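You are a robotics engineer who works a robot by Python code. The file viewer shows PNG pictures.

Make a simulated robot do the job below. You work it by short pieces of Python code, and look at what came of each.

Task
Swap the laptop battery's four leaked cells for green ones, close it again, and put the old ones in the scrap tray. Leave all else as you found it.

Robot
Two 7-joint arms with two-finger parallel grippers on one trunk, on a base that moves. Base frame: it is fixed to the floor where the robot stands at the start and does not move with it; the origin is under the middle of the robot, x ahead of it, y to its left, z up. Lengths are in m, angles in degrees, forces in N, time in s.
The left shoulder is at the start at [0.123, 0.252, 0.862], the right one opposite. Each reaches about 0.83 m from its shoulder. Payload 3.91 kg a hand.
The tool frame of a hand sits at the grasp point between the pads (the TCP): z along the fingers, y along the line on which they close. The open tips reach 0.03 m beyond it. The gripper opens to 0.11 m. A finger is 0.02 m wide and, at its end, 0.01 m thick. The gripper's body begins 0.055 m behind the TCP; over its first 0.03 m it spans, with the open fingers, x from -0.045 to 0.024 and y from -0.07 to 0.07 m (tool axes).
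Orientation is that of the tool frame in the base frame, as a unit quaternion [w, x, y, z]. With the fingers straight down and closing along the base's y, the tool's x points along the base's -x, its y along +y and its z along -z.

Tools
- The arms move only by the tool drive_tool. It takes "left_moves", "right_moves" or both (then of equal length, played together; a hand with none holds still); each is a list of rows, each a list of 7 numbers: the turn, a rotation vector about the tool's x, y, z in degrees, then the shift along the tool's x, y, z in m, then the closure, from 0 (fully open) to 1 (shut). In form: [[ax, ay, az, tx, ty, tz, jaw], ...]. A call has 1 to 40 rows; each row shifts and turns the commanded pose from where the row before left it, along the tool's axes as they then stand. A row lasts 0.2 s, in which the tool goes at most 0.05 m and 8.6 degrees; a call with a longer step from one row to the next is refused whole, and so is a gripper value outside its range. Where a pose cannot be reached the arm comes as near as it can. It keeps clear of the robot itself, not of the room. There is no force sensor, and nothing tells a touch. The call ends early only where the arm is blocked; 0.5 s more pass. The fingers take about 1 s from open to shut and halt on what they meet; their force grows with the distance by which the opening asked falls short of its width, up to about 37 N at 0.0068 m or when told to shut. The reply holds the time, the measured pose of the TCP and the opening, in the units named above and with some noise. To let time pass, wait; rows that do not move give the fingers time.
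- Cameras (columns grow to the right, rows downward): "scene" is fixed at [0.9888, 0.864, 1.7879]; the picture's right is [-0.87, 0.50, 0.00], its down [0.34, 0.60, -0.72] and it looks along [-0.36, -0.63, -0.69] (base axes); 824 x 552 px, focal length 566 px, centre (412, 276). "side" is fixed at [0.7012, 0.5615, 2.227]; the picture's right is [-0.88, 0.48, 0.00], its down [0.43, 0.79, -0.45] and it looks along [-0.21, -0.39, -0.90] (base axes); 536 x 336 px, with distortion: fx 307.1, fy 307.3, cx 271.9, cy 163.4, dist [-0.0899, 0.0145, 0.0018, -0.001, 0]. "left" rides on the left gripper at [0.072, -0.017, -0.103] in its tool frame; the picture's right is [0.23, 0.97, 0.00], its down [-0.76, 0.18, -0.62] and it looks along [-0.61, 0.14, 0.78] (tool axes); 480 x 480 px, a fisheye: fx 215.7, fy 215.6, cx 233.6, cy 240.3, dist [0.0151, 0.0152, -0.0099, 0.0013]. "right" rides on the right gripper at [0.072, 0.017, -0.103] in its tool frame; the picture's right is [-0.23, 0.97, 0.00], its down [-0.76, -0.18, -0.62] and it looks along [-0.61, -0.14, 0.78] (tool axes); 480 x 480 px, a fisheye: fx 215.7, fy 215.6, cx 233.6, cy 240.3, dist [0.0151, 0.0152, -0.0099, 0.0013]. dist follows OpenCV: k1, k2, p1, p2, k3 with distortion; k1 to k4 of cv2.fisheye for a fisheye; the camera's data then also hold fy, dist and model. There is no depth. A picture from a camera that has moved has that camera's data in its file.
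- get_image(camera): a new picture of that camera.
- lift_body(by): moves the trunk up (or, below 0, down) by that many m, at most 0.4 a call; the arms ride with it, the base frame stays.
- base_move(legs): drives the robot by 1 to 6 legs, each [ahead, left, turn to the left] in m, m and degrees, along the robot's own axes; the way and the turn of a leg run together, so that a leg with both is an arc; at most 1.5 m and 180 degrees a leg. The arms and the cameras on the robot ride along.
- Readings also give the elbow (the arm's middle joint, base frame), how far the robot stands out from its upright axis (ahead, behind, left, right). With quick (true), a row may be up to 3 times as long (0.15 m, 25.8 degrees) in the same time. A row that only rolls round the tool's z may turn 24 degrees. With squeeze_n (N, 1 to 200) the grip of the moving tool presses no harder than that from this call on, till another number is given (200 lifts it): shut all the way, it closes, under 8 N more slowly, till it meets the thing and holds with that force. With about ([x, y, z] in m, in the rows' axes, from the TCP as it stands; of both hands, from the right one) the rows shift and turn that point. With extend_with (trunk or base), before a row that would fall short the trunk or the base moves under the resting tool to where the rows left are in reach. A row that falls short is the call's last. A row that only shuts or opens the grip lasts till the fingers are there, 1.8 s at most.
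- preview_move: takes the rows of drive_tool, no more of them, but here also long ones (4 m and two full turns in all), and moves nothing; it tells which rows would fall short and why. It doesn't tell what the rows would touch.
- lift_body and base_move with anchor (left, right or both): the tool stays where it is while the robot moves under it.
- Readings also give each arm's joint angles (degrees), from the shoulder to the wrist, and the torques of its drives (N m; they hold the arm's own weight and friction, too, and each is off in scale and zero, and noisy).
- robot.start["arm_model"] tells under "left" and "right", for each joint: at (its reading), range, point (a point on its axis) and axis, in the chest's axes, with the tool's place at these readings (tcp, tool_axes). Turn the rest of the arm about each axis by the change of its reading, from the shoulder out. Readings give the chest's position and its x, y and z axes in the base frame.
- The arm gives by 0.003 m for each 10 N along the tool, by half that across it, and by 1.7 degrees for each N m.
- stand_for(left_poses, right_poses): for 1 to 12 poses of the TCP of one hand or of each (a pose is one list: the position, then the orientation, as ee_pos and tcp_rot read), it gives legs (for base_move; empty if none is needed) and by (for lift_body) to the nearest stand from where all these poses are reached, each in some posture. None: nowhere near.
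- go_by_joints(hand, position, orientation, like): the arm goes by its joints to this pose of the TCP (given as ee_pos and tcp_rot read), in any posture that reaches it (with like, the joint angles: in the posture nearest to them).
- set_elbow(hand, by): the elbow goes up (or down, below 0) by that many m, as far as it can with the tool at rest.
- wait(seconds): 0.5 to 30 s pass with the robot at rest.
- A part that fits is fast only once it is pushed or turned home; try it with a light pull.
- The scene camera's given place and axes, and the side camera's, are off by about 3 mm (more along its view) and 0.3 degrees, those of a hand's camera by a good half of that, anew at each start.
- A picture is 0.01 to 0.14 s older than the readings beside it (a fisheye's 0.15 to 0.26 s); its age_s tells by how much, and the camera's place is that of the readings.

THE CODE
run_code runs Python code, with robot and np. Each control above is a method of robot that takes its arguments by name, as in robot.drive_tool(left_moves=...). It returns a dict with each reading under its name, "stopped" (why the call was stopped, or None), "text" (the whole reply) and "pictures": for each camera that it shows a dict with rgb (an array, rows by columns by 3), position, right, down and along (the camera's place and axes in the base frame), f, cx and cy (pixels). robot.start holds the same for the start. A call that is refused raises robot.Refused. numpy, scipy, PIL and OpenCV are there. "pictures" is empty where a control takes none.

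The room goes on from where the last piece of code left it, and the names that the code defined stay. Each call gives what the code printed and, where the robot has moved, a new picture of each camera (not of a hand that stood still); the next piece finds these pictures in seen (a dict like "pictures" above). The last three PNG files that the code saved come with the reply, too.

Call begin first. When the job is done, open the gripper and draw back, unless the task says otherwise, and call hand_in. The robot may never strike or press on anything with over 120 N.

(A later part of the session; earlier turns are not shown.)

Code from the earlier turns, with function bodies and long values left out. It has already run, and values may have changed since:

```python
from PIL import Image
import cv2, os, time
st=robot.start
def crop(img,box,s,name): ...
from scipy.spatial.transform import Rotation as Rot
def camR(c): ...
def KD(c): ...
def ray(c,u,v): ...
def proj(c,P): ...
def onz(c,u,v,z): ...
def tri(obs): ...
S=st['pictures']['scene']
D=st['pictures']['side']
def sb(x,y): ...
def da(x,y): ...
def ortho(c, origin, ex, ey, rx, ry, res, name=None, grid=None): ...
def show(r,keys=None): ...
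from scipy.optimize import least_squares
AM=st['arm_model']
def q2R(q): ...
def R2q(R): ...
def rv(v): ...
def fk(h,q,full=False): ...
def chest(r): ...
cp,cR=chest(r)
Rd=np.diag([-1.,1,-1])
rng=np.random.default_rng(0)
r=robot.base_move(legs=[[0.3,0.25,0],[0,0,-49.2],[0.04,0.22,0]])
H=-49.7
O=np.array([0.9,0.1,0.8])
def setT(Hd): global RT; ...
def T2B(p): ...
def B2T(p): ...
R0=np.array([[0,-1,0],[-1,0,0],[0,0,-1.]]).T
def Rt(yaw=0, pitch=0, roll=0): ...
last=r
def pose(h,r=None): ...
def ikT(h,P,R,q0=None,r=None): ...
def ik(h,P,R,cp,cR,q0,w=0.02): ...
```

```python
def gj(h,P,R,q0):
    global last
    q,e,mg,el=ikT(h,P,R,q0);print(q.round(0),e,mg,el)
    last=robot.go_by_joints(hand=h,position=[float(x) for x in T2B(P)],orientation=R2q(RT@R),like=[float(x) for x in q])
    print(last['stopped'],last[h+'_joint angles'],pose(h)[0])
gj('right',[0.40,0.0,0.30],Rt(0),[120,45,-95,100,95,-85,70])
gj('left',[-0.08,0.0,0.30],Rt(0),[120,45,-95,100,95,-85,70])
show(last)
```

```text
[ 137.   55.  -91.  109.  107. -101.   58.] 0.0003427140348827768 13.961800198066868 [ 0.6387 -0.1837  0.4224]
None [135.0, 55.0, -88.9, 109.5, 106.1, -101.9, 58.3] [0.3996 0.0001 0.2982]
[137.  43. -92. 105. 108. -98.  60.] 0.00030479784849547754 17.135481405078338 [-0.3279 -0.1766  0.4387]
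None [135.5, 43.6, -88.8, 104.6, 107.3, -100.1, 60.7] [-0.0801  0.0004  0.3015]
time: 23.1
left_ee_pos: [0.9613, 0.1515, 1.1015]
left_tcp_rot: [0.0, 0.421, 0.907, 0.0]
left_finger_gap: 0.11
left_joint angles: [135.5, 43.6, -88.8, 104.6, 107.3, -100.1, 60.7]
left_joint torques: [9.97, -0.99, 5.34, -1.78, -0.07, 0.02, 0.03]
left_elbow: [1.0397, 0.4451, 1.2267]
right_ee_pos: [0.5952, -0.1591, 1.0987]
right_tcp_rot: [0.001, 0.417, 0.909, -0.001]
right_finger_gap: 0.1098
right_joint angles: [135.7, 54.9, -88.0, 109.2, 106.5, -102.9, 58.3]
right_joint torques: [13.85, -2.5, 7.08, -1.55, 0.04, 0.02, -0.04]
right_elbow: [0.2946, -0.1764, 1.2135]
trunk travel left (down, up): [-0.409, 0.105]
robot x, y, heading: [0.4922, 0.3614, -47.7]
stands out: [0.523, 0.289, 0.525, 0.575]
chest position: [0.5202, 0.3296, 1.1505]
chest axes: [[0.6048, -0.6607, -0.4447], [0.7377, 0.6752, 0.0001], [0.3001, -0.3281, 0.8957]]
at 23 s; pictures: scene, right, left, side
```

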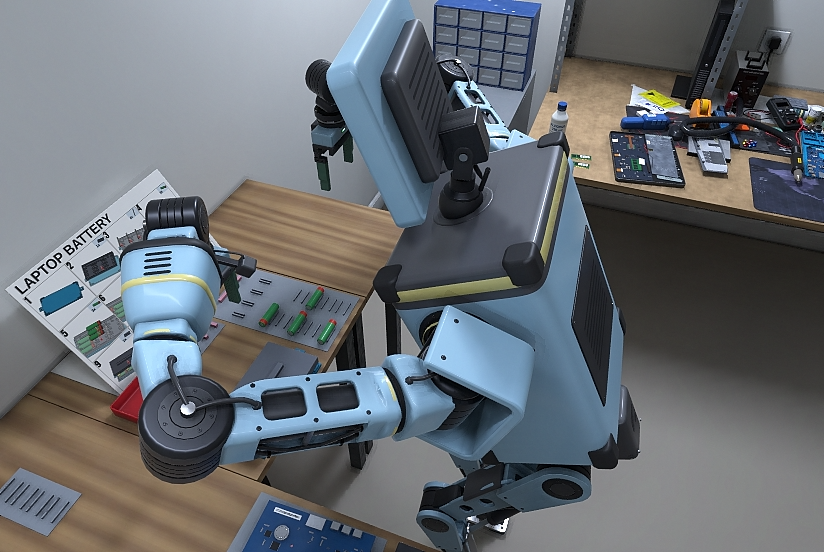

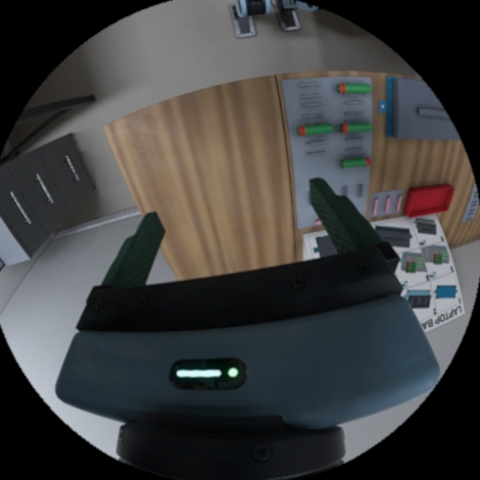

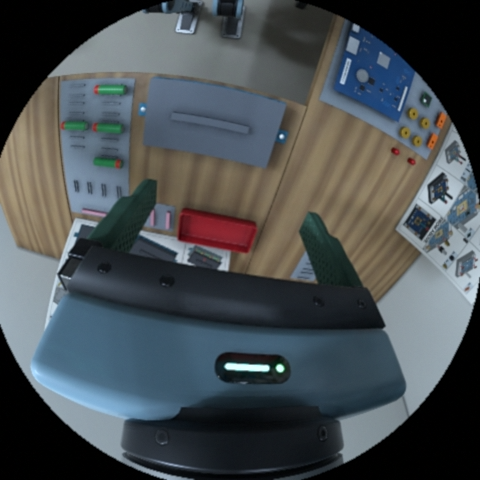

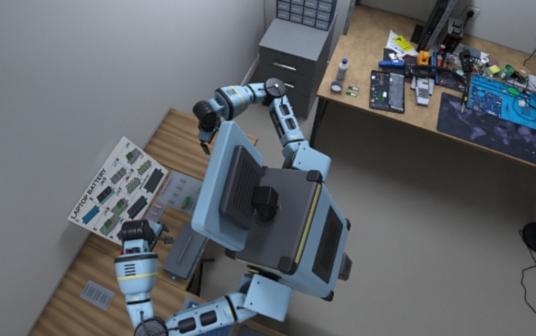

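```python
def sa(x,y): return (S,0+x/4.5-0.5,160+y/4.5-0.5)
bd={}
for k,v in {'TL':[sa(22,581),da(87,596)],'TR':[sa(708,40),da(367,178)],'BR':[sa(1064,482),da(591,353)]}.items():
    P,e=tri(v);bd[k]=B2T(P);print(k,bd[k],e)
cmd={h:list(pose(h)) for h in('left','right')}
cmd['left']=[np.array([-0.08,0,0.3]),Rt(0)];cmd['right']=[np.array([0.4,0,0.3]),Rt(0)]
jaw={'left':0.0,'right':0.0}
def rows_to(P0,Ra,P1,Rb,j0,j1,step,astep,n=None):
    d=np.array(P1)-P0;w=Rot.from_matrix(Ra.T@Rb).as_rotvec()
    if n is None: n=max(1,int(np.ceil(max(np.linalg.norm(d)/step,np.degrees(np.linalg.norm(w))/astep)-1e-9)))
    rows=[];R=Ra.copy()
    for i in range(n):
        t=R.T@d/n
        rows.append([float(x) for x in np.r_[np.degrees(w/n),t,j0+(j1-j0)*(i+1)/n]])
        R=R@rv(w/n)
    return rows
def mv(h,P=None,R=None,j=None,step=0.03,astep=7,d=None,pad=0,quiet=False,**kw):
    global last
    P0,Ra=cmd[h]
    P1=P0.copy() if P is None else np.array(P,float)
    if d is not None: P1=P1+np.array(d,float)
    Rb=Ra if R is None else R
    j1=jaw[h] if j is None else j
    rows=rows_to(P0,Ra,P1,Rb,j1,j1,step,astep)+[[0,0,0,0,0,0,float(j1)]]*pad
    for i in range(0,len(rows),40):
        last=robot.drive_tool(**{h+'_moves':rows[i:i+40]},**kw)
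        if last['stopped']: break
    jaw[h]=j1
    p,Rm=pose(h)
    if last['stopped']:
        print('STOPPED',last['stopped'],last['text'][:600]);cmd[h]=[p,Rm]
    else: cmd[h]=[P1,Rb]
    if not quiet or last['stopped']:
        print(h,'at',p,'err mm',((p-P1)*1000).round(1),'rot',np.degrees(Rot.from_matrix(Rm@Rb.T).as_rotvec()).round(2),'gap',last[h+'_finger_gap'],'q',np.round(last[h+'_joint angles']).astype(int))
    return not last['stopped']
def camT(c):
    c=dict(c);c['position']=B2T(c['position'])
    for k in('right','down','along'): c[k]=np.array(c[k])@RT
    return c
def snap(h):
    r=robot.get_image(camera=h);c=camT(r['pictures'][h]);c['r']={k:v for k,v in r.items() if k!='pictures'};return c
ST=camT(S);DT=camT(D)
print(robot.get_image(camera='left')['text'])
```

```text
TL [-0.1375  0.4058  0.2694] [array([ 0.2, -0. ]), array([-0.1,  0. ])]
TR [0.2827 0.4082 0.265 ] [array([-0.7, -0.1]), array([0.4, 0. ])]
BR [0.2843 0.2641 0.0006] [array([-0.6, -0.1]), array([0.3, 0. ])]
taken
at 23 s; pictures: none, as the robot has not moved
```

```python
CAM={'left':np.array([0.072,-0.017,-0.103]),'right':np.array([0.072,0.017,-0.103])}
b0=np.array([-0.137,0.264,0.0]);bu=np.array([0,0.143,0.267]);bu/=np.linalg.norm(bu);bn=np.array([0,-bu[2],bu[1]])
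def look(h,target,dist,R,**kw):
    P=np.array(target)-R[:,2]*dist-R@CAM[h]
    return mv(h,P,R,**kw)
Rb_=Rt(0,-60)
look('right',b0+[0.31,0,0]+bu*0.14,0.19,Rb_)
cR1=snap('right')
ortho(cR1,b0,[1,0,0],bu,(0.15,0.44),(0.0,0.30),0.00025,'a.png')
look('left',b0+[0.07,0,0]+bu*0.14,0.19,Rb_)
cL1=snap('left')
ortho(cL1,b0,[1,0,0],bu,(-0.02,0.27),(0.0,0.30),0.00025,'b.png')
```

```text
right at [0.1903 0.2909 0.2275] err mm [ 0.3  0.1 -1.8] rot [ 0.12 -0.21  0.  ] gap 0.1098 q [120  14 -99  70  37 -59  79]
left at [-0.084   0.2914  0.2289] err mm [ 0.   0.6 -0.4] rot [-0.21  0.26 -0.09] gap 0.11 q [118  31 -96  77  40 -48  66]
at 29 s; pictures: scene, right, left, side, a.png, b.png
```

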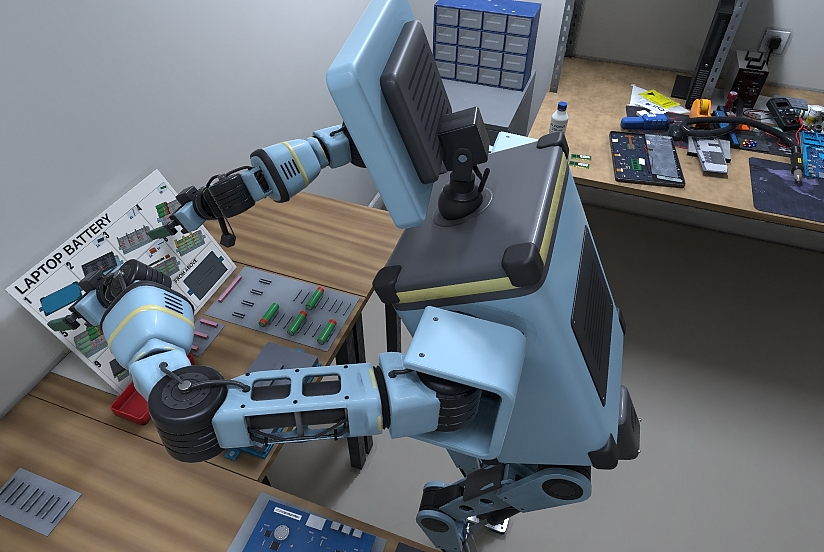

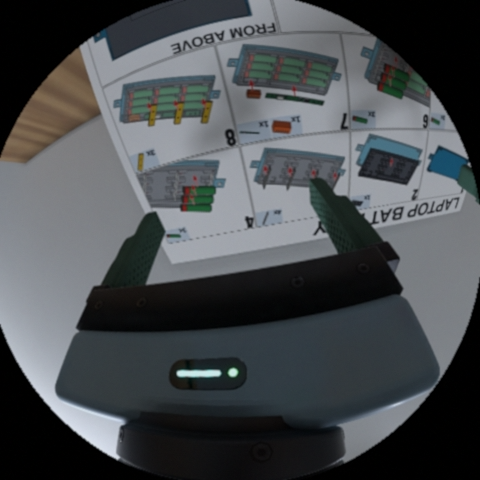

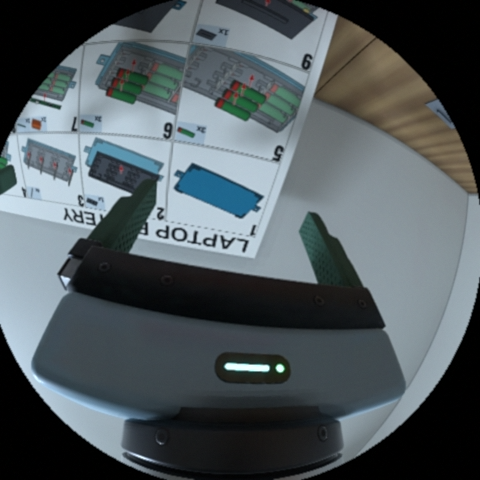

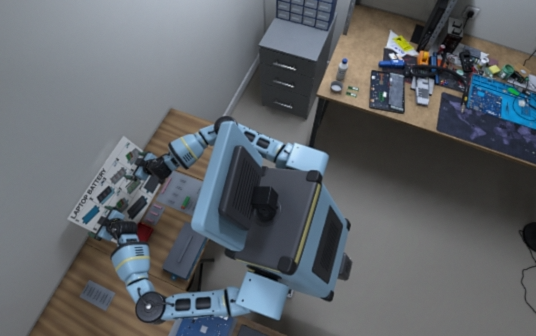

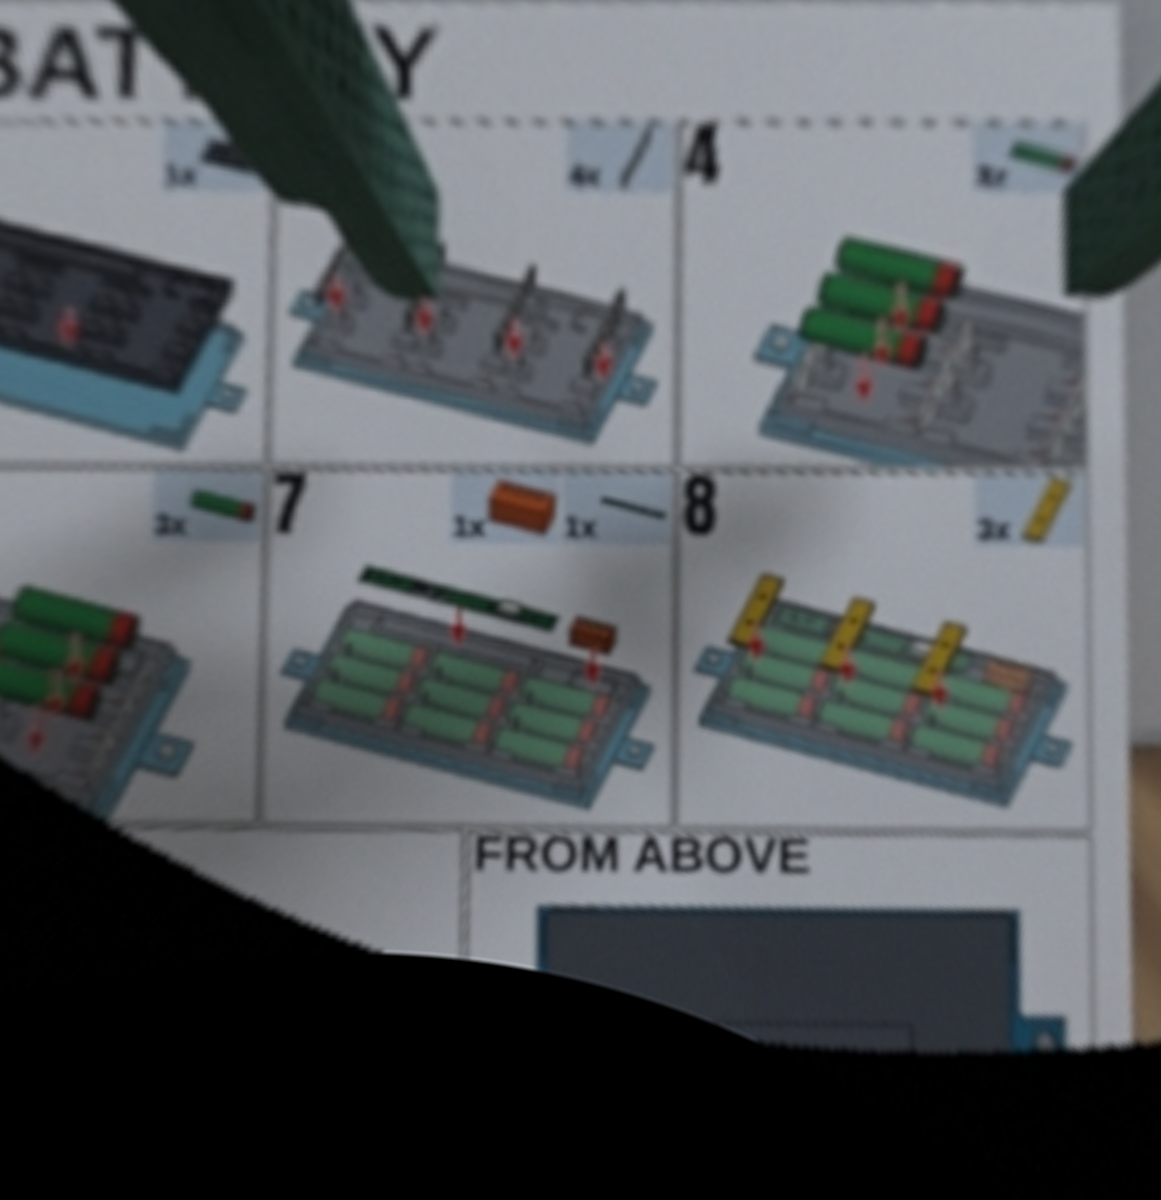

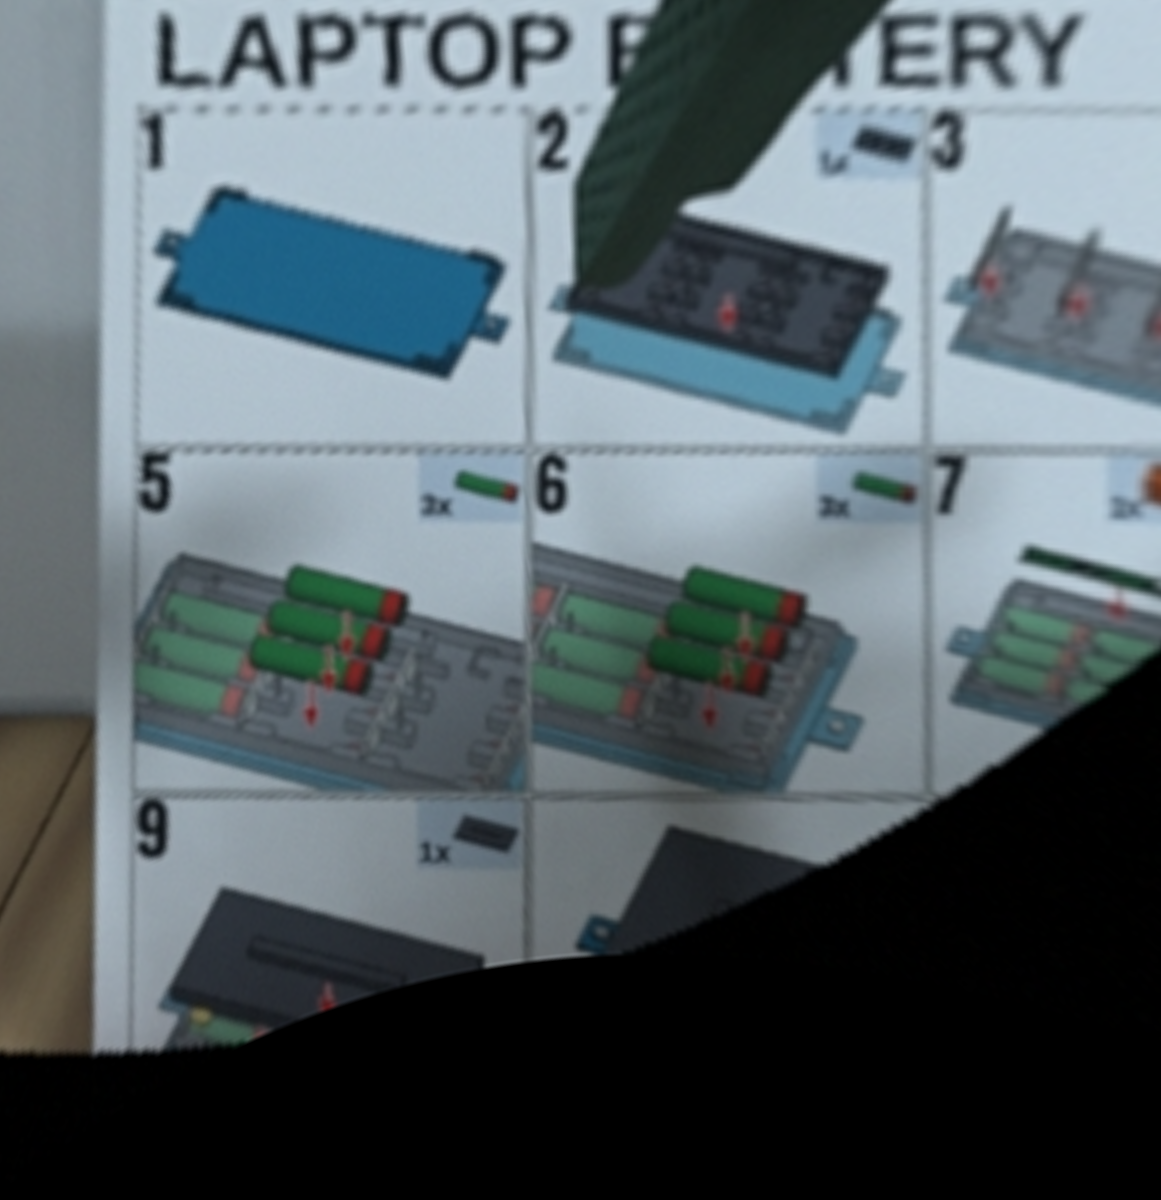

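```python
mv('right',[0.42,0.05,0.25],Rt(0))
mv('left',[-0.035,0.05,0.16],Rt(0))
V={}
V['a']=snap('left')
mv('left',[-0.11,0.0,0.12],Rt(90));V['b']=snap('left')
mv('left',[0.04,0.0,0.12],Rt(-90));V['c']=snap('left')
for k in 'abc': ortho(V[k],(0,0,0.035),[1,0,0],[0,1,0],(-0.2,0.13),(-0.11,0.08),0.0003,k+'.png',0.02)
```

```text
right at [0.4186 0.0491 0.2481] err mm [-1.4 -0.9 -1.9] rot [ 0.1  -0.21  0.16] gap 0.1098 q [130  54 -92 101 100 -97  50]
left at [-0.0388  0.0504  0.1602] err mm [-3.8  0.4  0.2] rot [0.1  0.05 0.16] gap 0.11 q [119  35 -94  97  92 -88  60]
left at [-0.1097 -0.002   0.1197] err mm [ 0.3 -2.  -0.3] rot [ 0.04  0.11 -0.06] gap 0.11 q [117  50 -98 111  88 -83 149]
left at [ 0.04   -0.0004  0.12  ] err mm [ 0.  -0.4  0. ] rot [-0.04 -0.11 -0.17] gap 0.11 q [116  27 -97 104  89 -83 -15]
at 42 s; pictures: scene, right, left, side, a.png, b.png, c.png
```

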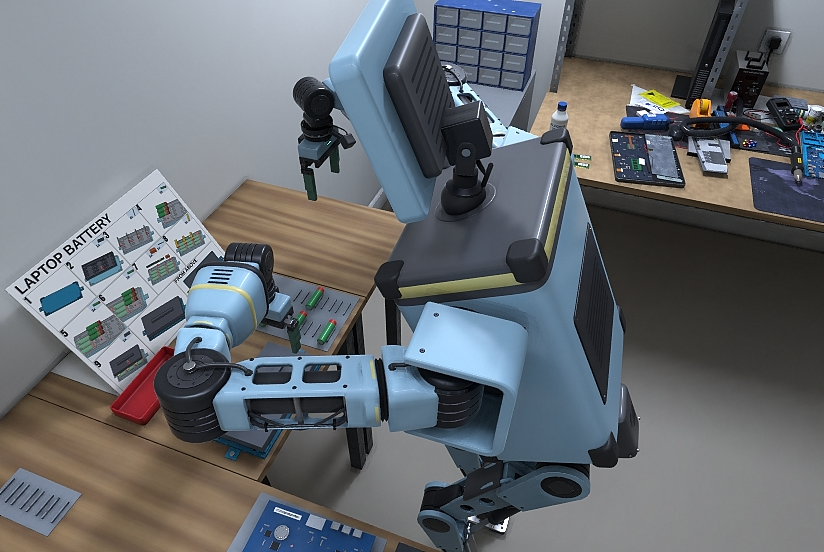

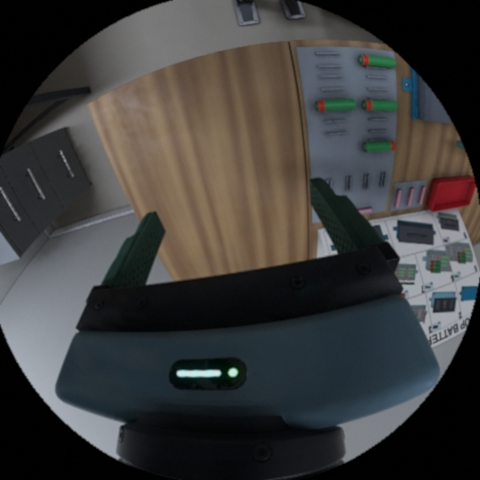

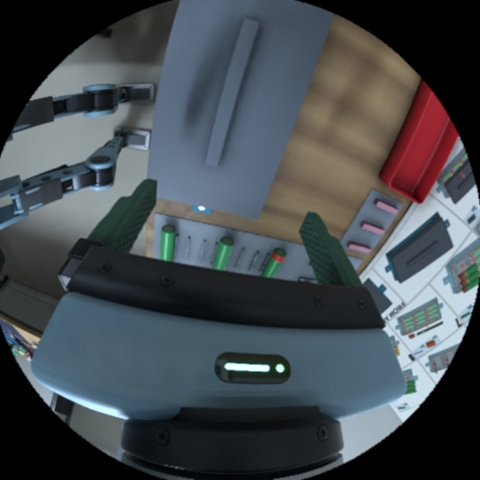

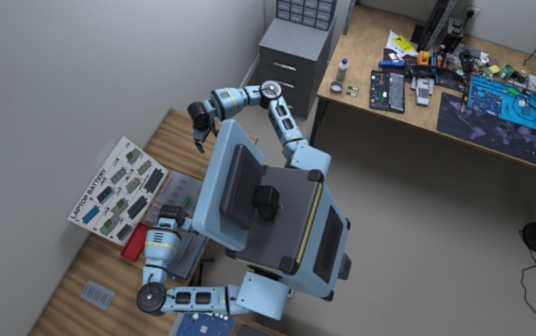

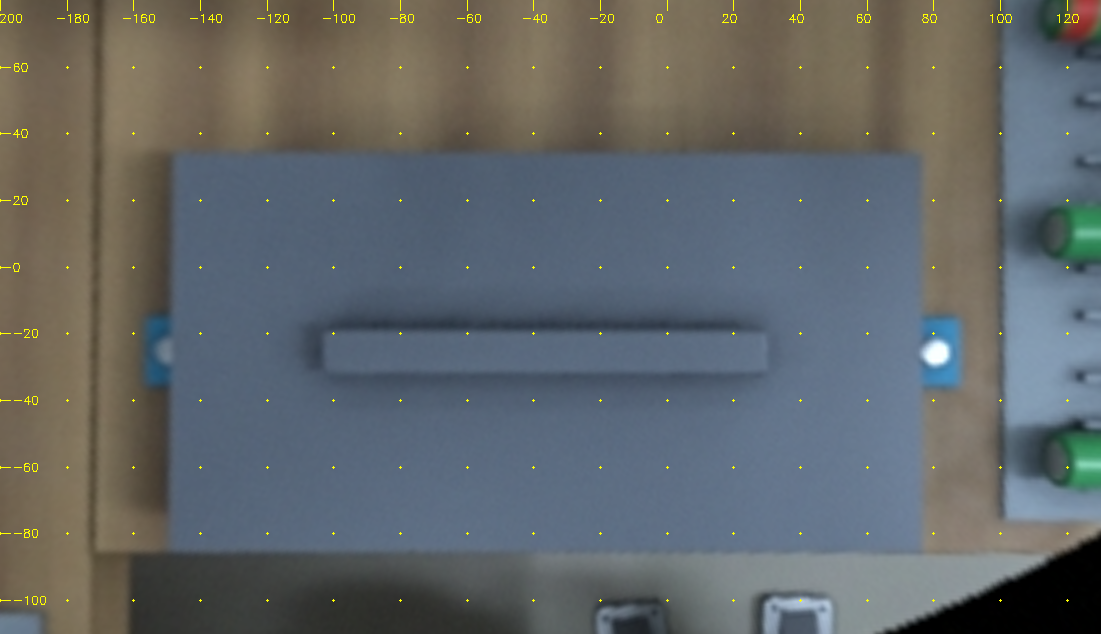

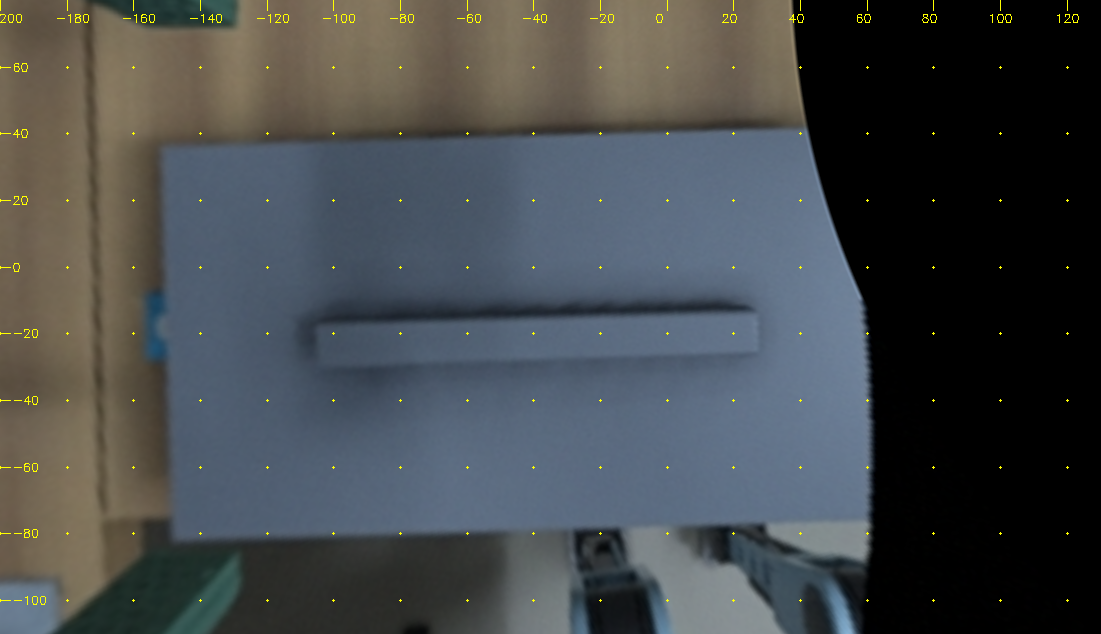

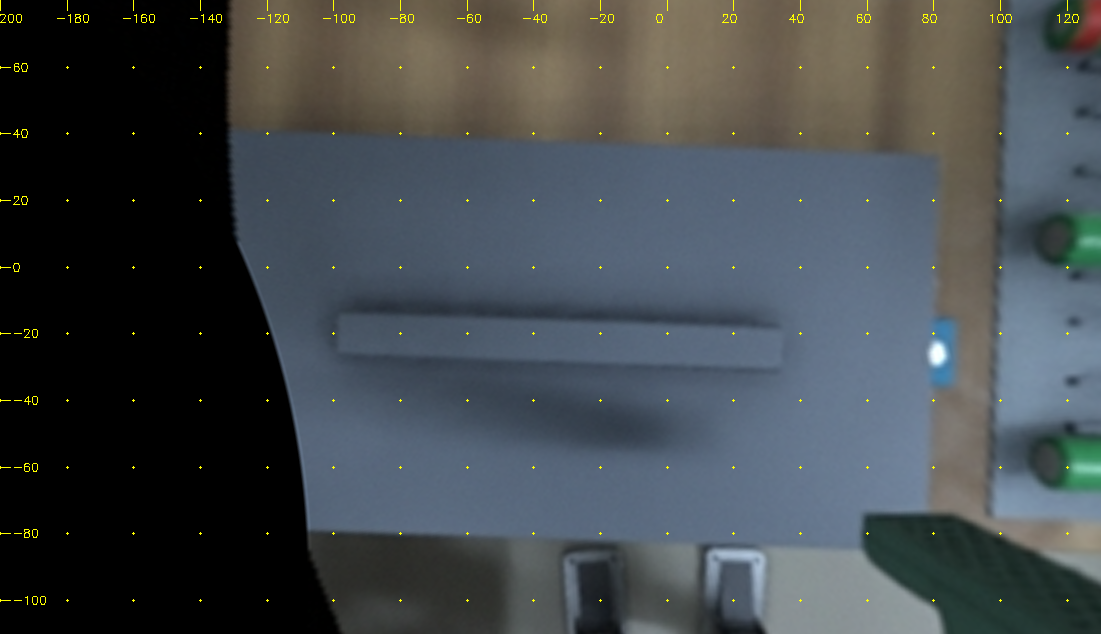

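```python
def wait(s=0.6):
    global last
    last=robot.wait(seconds=s);return last
def snap(h,w=0.8):
    if w: wait(w)
    r=robot.get_image(camera=h);c=camT(r['pictures'][h]);c['r']=last;c['cmd']=[x.copy() for x in cmd[h]] if h in cmd else None;c['h']=h
    return c
V['c']=snap('left')
for i in range(4):
    wait(0.5);p,R_=pose('left');c=snap('left',0);print(last['time'],p,np.degrees(Rot.from_matrix(R_@cmd['left'][1].T).as_rotvec()).round(2),c['position'],last['chest position'])
mv('left',[-0.11,0.0,0.12],Rt(90));V['b']=snap('left')
mv('left',[-0.035,0.05,0.16],Rt(0));V['a']=snap('left')
for k in 'abc': ortho(V[k],(0,0,0.035),[1,0,0],[0,1,0],(-0.2,0.13),(-0.11,0.08),0.0003,k+'.png',0.02)
```

```text
43.6 [ 0.0398 -0.0003  0.1202] [0.  0.  0.2] [-0.0321 -0.0184  0.2247] [0.5204, 0.3298, 1.1577]
44.1 [ 0.0398 -0.0003  0.1202] [0.  0.  0.2] [-0.0321 -0.0184  0.2247] [0.5204, 0.3298, 1.1577]
44.6 [ 0.0398 -0.0003  0.1202] [0.   0.   0.05] [-0.0321 -0.0184  0.2247] [0.5204, 0.3298, 1.1577]
45.1 [ 0.0398 -0.0003  0.1202] [0.   0.   0.05] [-0.032  -0.0185  0.2247] [0.5204, 0.3298, 1.1577]
left at [-0.1099  0.0001  0.1187] err mm [ 0.1  0.1 -1.3] rot [-0.19 -0.18  0.2 ] gap 0.11 q [117  50 -98 110  88 -83 149]
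left at [-0.0341  0.0503  0.1593] err mm [ 0.9  0.3 -0.7] rot [-0.2   0.16  0.05] gap 0.11 q [120  34 -95  96  93 -87  60]
at 55 s; pictures: scene, left, side, a.png, b.png, c.png
```

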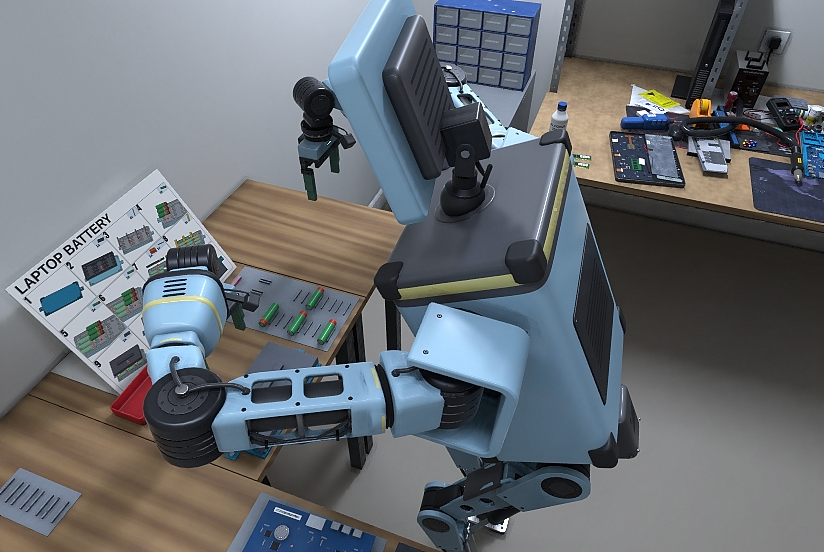

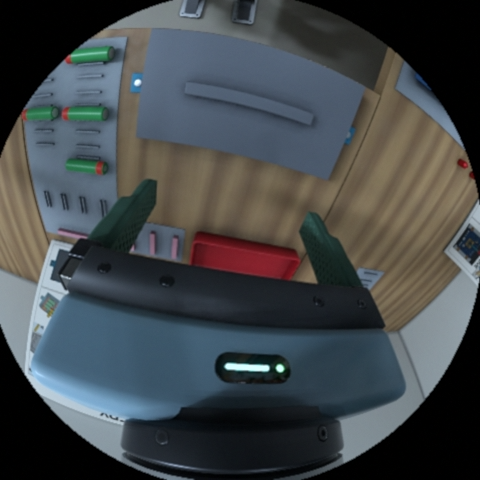

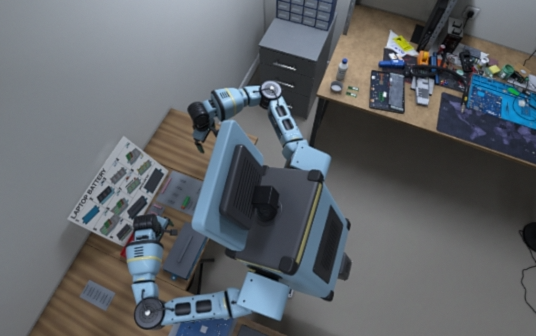

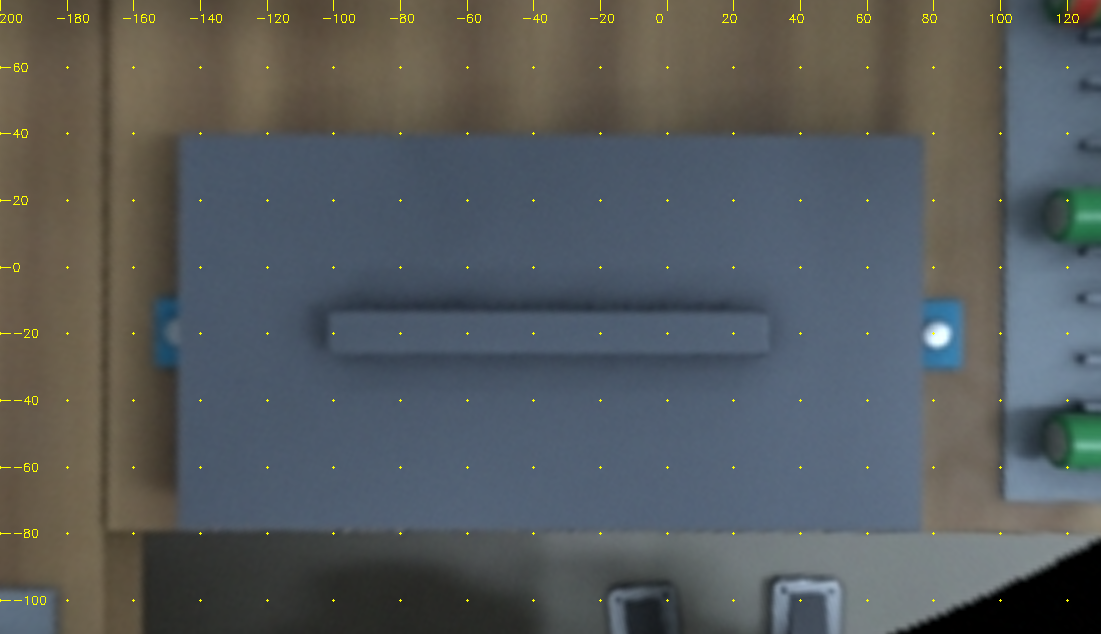

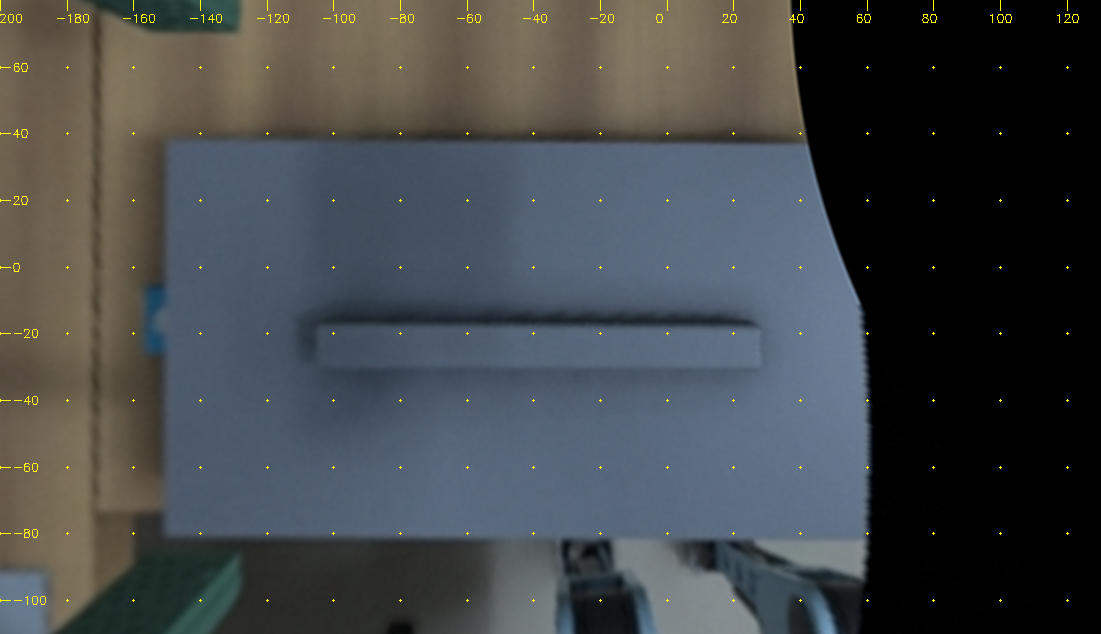

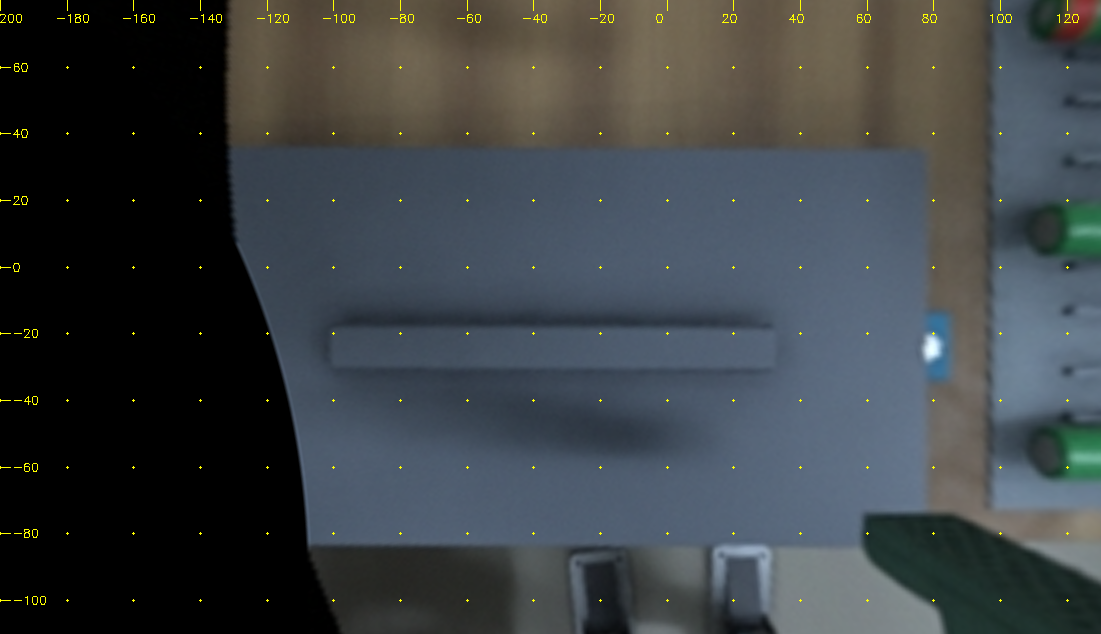

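```python
last=robot.base_move(legs=[[0.035,-0.01,0]]);print(last['stopped'],last['robot x, y, heading'])
wait(1)
for h in('left','right'):
    cmd[h]=list(pose(h));print(cmd[h])
CV=[]
def over(h,cx,cy,cz,R):
    # put the camera at (cx,cy,cz)
    return np.array([cx,cy,cz])-R@CAM[h]
for (x,y,z,yaw,pit) in [(0.14,0.02,0.22,0,0),(0.14,0.04,0.21,90,0),(0.10,0.10,0.21,45,0),(0.10,0.06,0.21,-90,0),(0.14,0.14,0.21,-170,0),(0.08,0.12,0.28,-130,0),(0.06,0.0,0.28,-45,0),(0.12,-0.02,0.19,0,15)]:
    R_=Rt(yaw,pit);P=over('left',x,y,z,R_)
    y0=np.degrees(Rot.from_matrix(cmd['left'][1]@R0.T).as_rotvec()[2])
    if abs(yaw-y0)>120: mv('left',None,Rt((yaw+y0)/2),quiet=True)
    if not mv('left',P,R_): break
    CV.append(snap('left'))
ims=[ortho(c,(0,0,0.001),[1,0,0],[0,1,0],(-0.1,0.35),(-0.12,0.3),0.001) for c in CV]
Image.fromarray(np.vstack([np.hstack(ims[:4]),np.hstack(ims[4:])])).save('a.png')
```

```text
None [0.5067, 0.3291, -47.5]
[array([-0.0272,  0.0862,  0.1606]), array([[ 0.0046, -1.    , -0.0028],
       [-1.    , -0.0046, -0.0035],
       [ 0.0035,  0.0028, -1.    ]])]
[array([0.4289, 0.0836, 0.2474]), array([[ 0.0009, -1.    ,  0.0036],
       [-1.    , -0.0009,  0.0017],
       [-0.0017, -0.0036, -1.    ]])]
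left at [0.1251 0.0924 0.1172] err mm [2.1 0.4 0.2] rot [-0.25  0.26  0.26] gap 0.11 q [114  11 -95  81  90 -85  69]
left at [0.0675 0.0233 0.1064] err mm [-0.5  0.3 -0.6] rot [ 0.22 -0.08  0.05] gap 0.11 q [115  24 -97 105  87 -83 169]
left at [0.039  0.1372 0.1066] err mm [ 2.  -1.7 -0.4] rot [-0.32 -0.01 -0.23] gap 0.11 q [114  19 -96  77  90 -84 100]
left at [0.1746 0.0774 0.1051] err mm [ 2.6  0.4 -1.9] rot [ 0.07 -0.15 -0.06] gap 0.11 q [114   4 -96  78  89 -84 -18]
left at [0.1709 0.0714 0.1055] err mm [ 1.7 -0.7 -1.5] rot [-0.06  0.1  -0.29] gap 0.11 q [114   4 -96  80  89 -83 -97]
left at [0.1476 0.0839 0.1766] err mm [ 1.5 -2.9 -0.4] rot [ 0.09 -0.07  0.04] gap 0.11 q [120   8 -92  81  94 -89 -60]
left at [0.0989 0.0633 0.1751] err mm [ 0.1  0.4 -1.9] rot [ 0.02 -0.46  0.08] gap 0.11 q [123  17 -95  93  96 -86  28]
left at [0.1039 0.0226 0.0713] err mm [ 0.9 -0.3 -0.6] rot [ 0.13 -0.19 -0.15] gap 0.11 q [ 112   15 -101   88  101  -83   69]
at 84 s; pictures: scene, right, left, side, a.png
```

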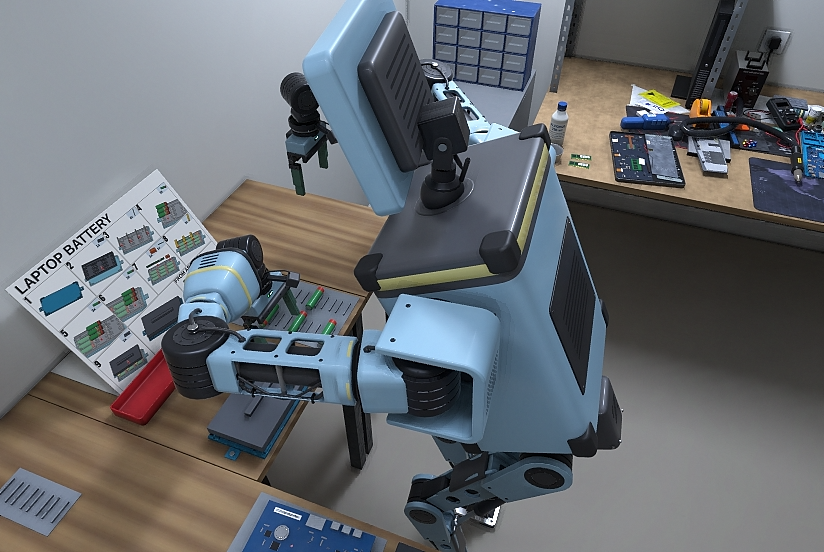

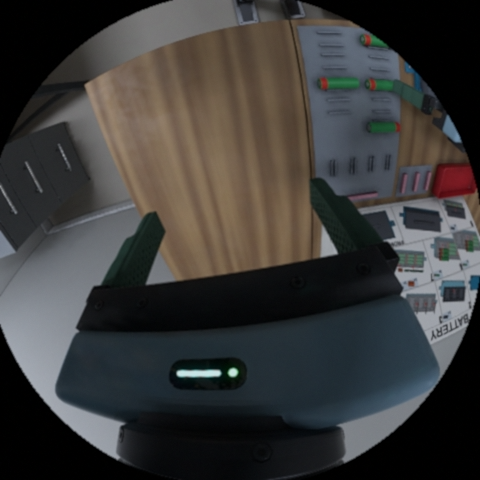

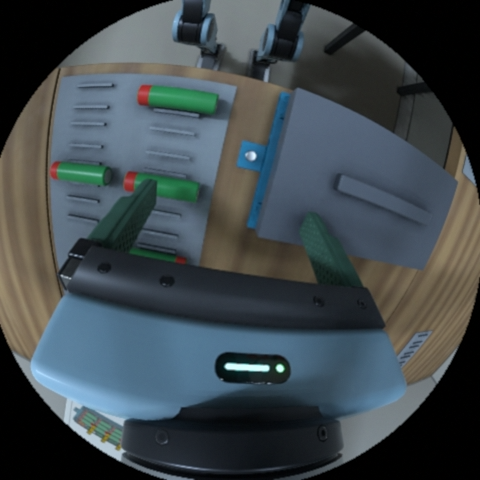

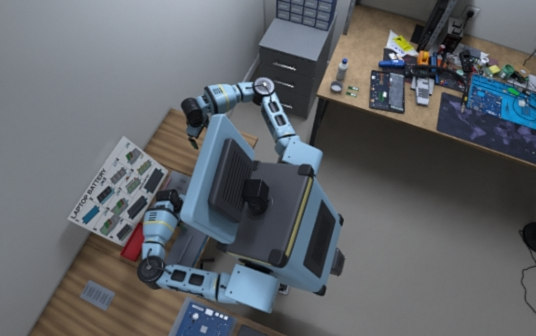

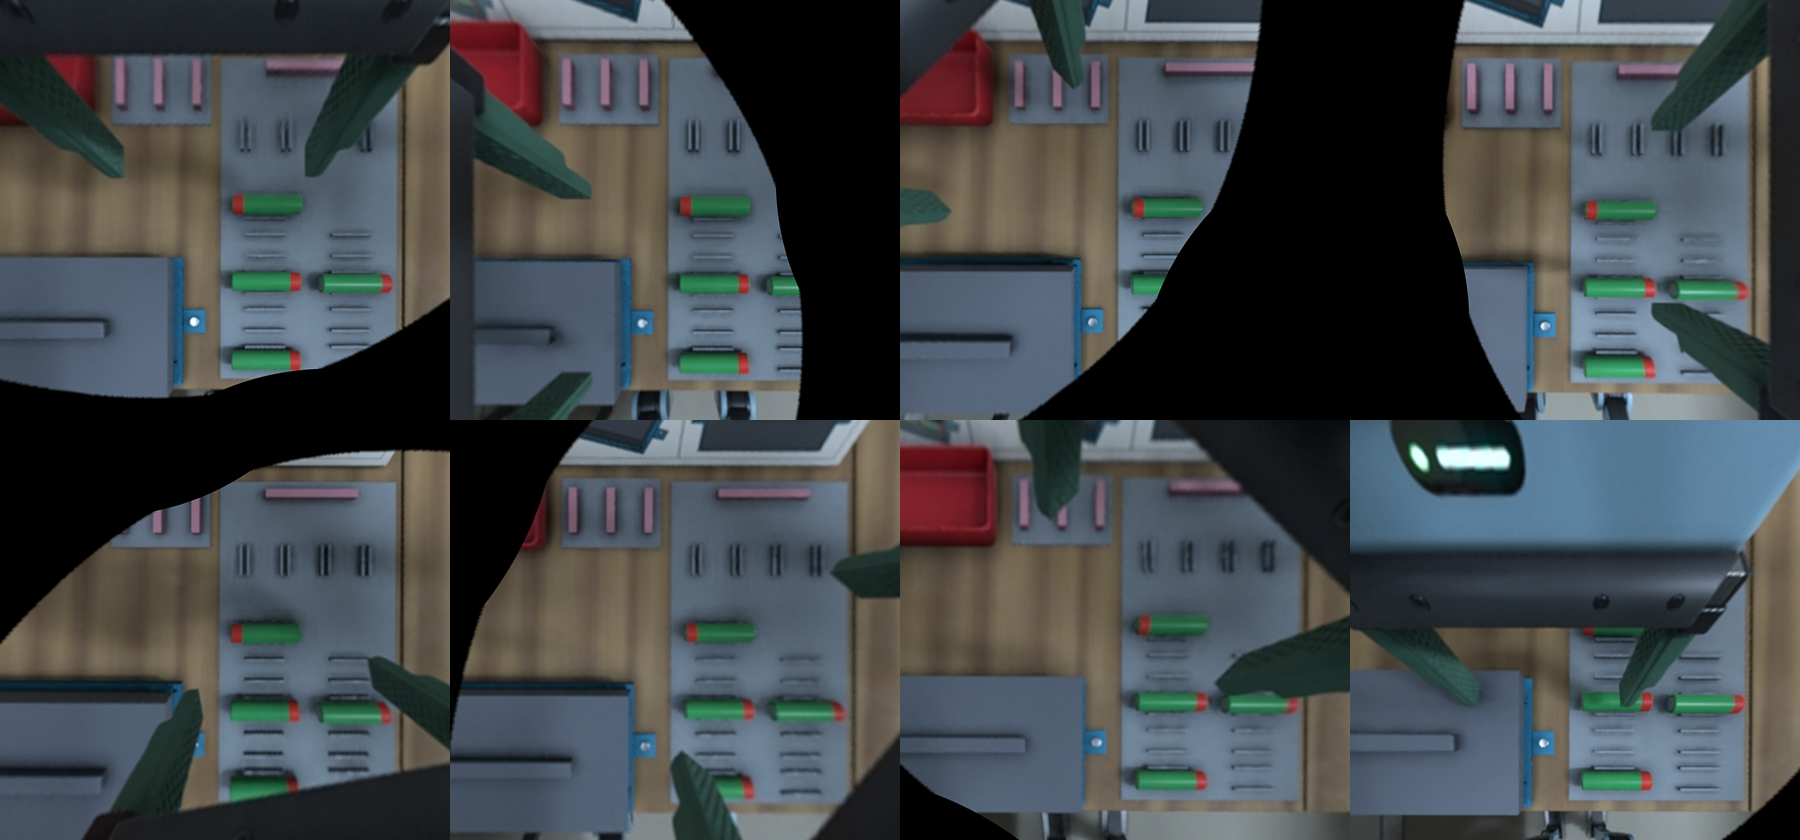

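```python
def gmask(h):
    m=np.zeros((480,480),np.uint8);cv2.circle(m,(234,240),236,1,-1)
    if h=='left':
        poly=[(20,480),(20,350),(55,250),(80,230),(110,195),(150,172),(163,182),(160,215),(135,248),(310,272),(293,225),(305,205),(322,212),(350,250),(380,285),(415,390),(415,480)]
    else:
        poly=[(45,480),(50,370),(85,280),(125,235),(150,205),(170,225),(155,278),(330,250),(305,205),(305,175),(325,175),(380,232),(405,250),(450,380),(450,480)]
    cv2.fillPoly(m,[np.array(poly,np.int32)],0);return m
GM={h:gmask(h) for h in('left','right')}
CAL={'left':np.zeros(6),'right':np.zeros(6)}
def cal(c,x=None):
    x=CAL[c['h']] if x is None else x
    R=camR(c);d=dict(c);d['position']=c['position']+R@x[:3];R2=R@rv(x[3:6])
    d['right'],d['down'],d['along']=R2.T
    return d
def vis(c,P,m=0.012):
    uv=proj(c,np.array(P)+np.array([[0,0,0],[m,m,0],[-m,m,0],[m,-m,0],[-m,-m,0]])).round().astype(int)
    return all(0<=u<480 and 0<=v<480 and GM[c['h']][v,u] for u,v in uv)
def patch(c,P,s,res=0.0004):
    n=int(round(s/res));g=np.arange(-n,n+1)*res;X,Y=np.meshgrid(g,g)
    uv=proj(c,np.array(P)+np.c_[X.ravel(),Y.ravel(),0*X.ravel()]).astype(np.float32)
    o=cv2.remap(c['rgb'].astype(np.float32),uv[:,0].reshape(X.shape),uv[:,1].reshape(X.shape),cv2.INTER_CUBIC)
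    o=np.log(np.maximum(o,3))
    return np.dstack([o[...,0]-o[...,2],0.3*o.mean(2),o[...,1]-o[...,0]]).astype(np.float32)
def match(cs,P,s=0.008,sr=0.007,res=0.0004,thr=0.85):
    ok=[i for i,c in enumerate(cs) if vis(c,P,s)]
    if len(ok)<2: return []
    ref=min(ok,key=lambda i:np.linalg.norm(cs[i]['position']-P))
    T=patch(cs[ref],P,s,res);out=[(ref,proj(cs[ref],P)[0])]
    for i in ok:
        if i==ref: continue
        I=patch(cs[i],P,s+sr,res);M=cv2.matchTemplate(I,T,cv2.TM_CCOEFF_NORMED)
        y,x=np.unravel_index(M.argmax(),M.shape)
        if M[y,x]<thr or min(x,y)==0 or max(x,y)==M.shape[0]-1: continue
        dx=0.5*(M[y,x-1]-M[y,x+1])/(M[y,x-1]-2*M[y,x]+M[y,x+1]);dy=0.5*(M[y-1,x]-M[y+1,x])/(M[y-1,x]-2*M[y,x]+M[y+1,x])
        n=(M.shape[0]-1)/2
        out.append((i,proj(cs[i],np.array(P)+[(x+dx-n)*res,(y+dy-n)*res,0])[0]))
    return out
F0=np.array([(0.012,0.175,0.001),(0.110,0.175,0.001),(0.110,0.243,0.001),(0.012,0.243,0.001),(0.120,-0.078,0.001),(0.120,0.24,0.001),(0.297,0.24,0.001),(0.297,-0.078,0.001),
 (0.105,-0.009,0.003),(0.105,-0.034,0.003),(0.076,0.038,0.035),(0.022,0.195,0.012),(0.059,0.195,0.012),(0.096,0.195,0.012),(0.143,0.094,0.015),(0.188,0.018,0.015),(0.188,-0.058,0.015),(0.143,0.164,0.003),(0.185,0.164,0.003),(0.225,0.164,0.003),(0.265,0.164,0.003),(-0.147,0.038,0.035)])
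views=CV+[V[k] for k in 'abc']
def BA(views,F,h,iters=2):
    F=F.copy()
    for it in range(iters):
        cs=[cal(c) for c in views]
        obs=[match(cs,P) for P in F]
        idx=[k for k,o in enumerate(obs) if len(o)>=3]
        def f(x):
            cs=[cal(c,x[:6]) for c in views];res=[]
            for n,k in enumerate(idx):
                for i,uv in obs[k]: res+=list(proj(cs[i],x[6+3*n:9+3*n])[0]-uv)
            return np.r_[res,x[:3]/0.002*0.5,x[3:6]/0.004*0.5]
        s=least_squares(f,np.r_[CAL[h],F[idx].ravel()],loss='soft_l1',f_scale=0.5,x_scale=0.001)
        CAL[h]=s.x[:6];F[idx]=s.x[6:].reshape(-1,3)
        print(len(s.fun),'rms',np.sqrt(np.mean(s.fun**2)),'med',np.median(np.abs(s.fun)),CAL[h][:3]*1000,np.degrees(CAL[h][3:]))
    for k in idx: print(k,len(obs[k]),F[k])
    C=np.linalg.inv(s.jac.T@s.jac)*0.25;print('sd',np.sqrt(np.diag(C))[:6]*1000)
    return F
F1=BA(views,F0,'left',3)
```

```text
216 rms 0.7593353138371588 med 0.2767783707676017 [ 0.207   2.4255 -2.6076] [0.4862 0.2578 0.1003]
230 rms 0.6704263031995791 med 0.28772109845793636 [ 0.0814  2.4398 -2.8981] [0.434  0.2991 0.0755]
222 rms 0.7546124487014506 med 0.2981733176166159 [-0.1198  2.3477 -3.326 ] [0.3578 0.3375 0.0916]
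0 5 [0.0125 0.1736 0.0033]
1 7 [0.1086 0.1785 0.0017]
2 6 [0.112  0.2434 0.0039]
3 3 [0.0125 0.2426 0.0043]
4 4 [ 0.1208 -0.0784  0.0061]
5 6 [0.1221 0.2398 0.003 ]
6 3 [ 0.3009  0.2462 -0.0003]
8 9 [ 0.1064 -0.0083  0.0039]
9 8 [ 0.1068 -0.0345  0.0045]
10 5 [0.0731 0.0403 0.034 ]
11 5 [0.0213 0.1972 0.0105]
12 6 [0.058  0.2028 0.0084]
13 6 [0.0947 0.1966 0.0124]
14 9 [0.1457 0.0904 0.0167]
15 6 [0.1893 0.018  0.0166]
16 4 [ 0.1902 -0.0583  0.0193]
17 6 [0.144  0.1638 0.0043]
18 6 [ 0.1889  0.1671 -0.0038]
21 4 [-0.1439  0.0373  0.039 ]
sd [0.4067 0.7081 1.0384 1.8499 1.6024 1.3635]
at 84 s; pictures: none, as the robot has not moved
```

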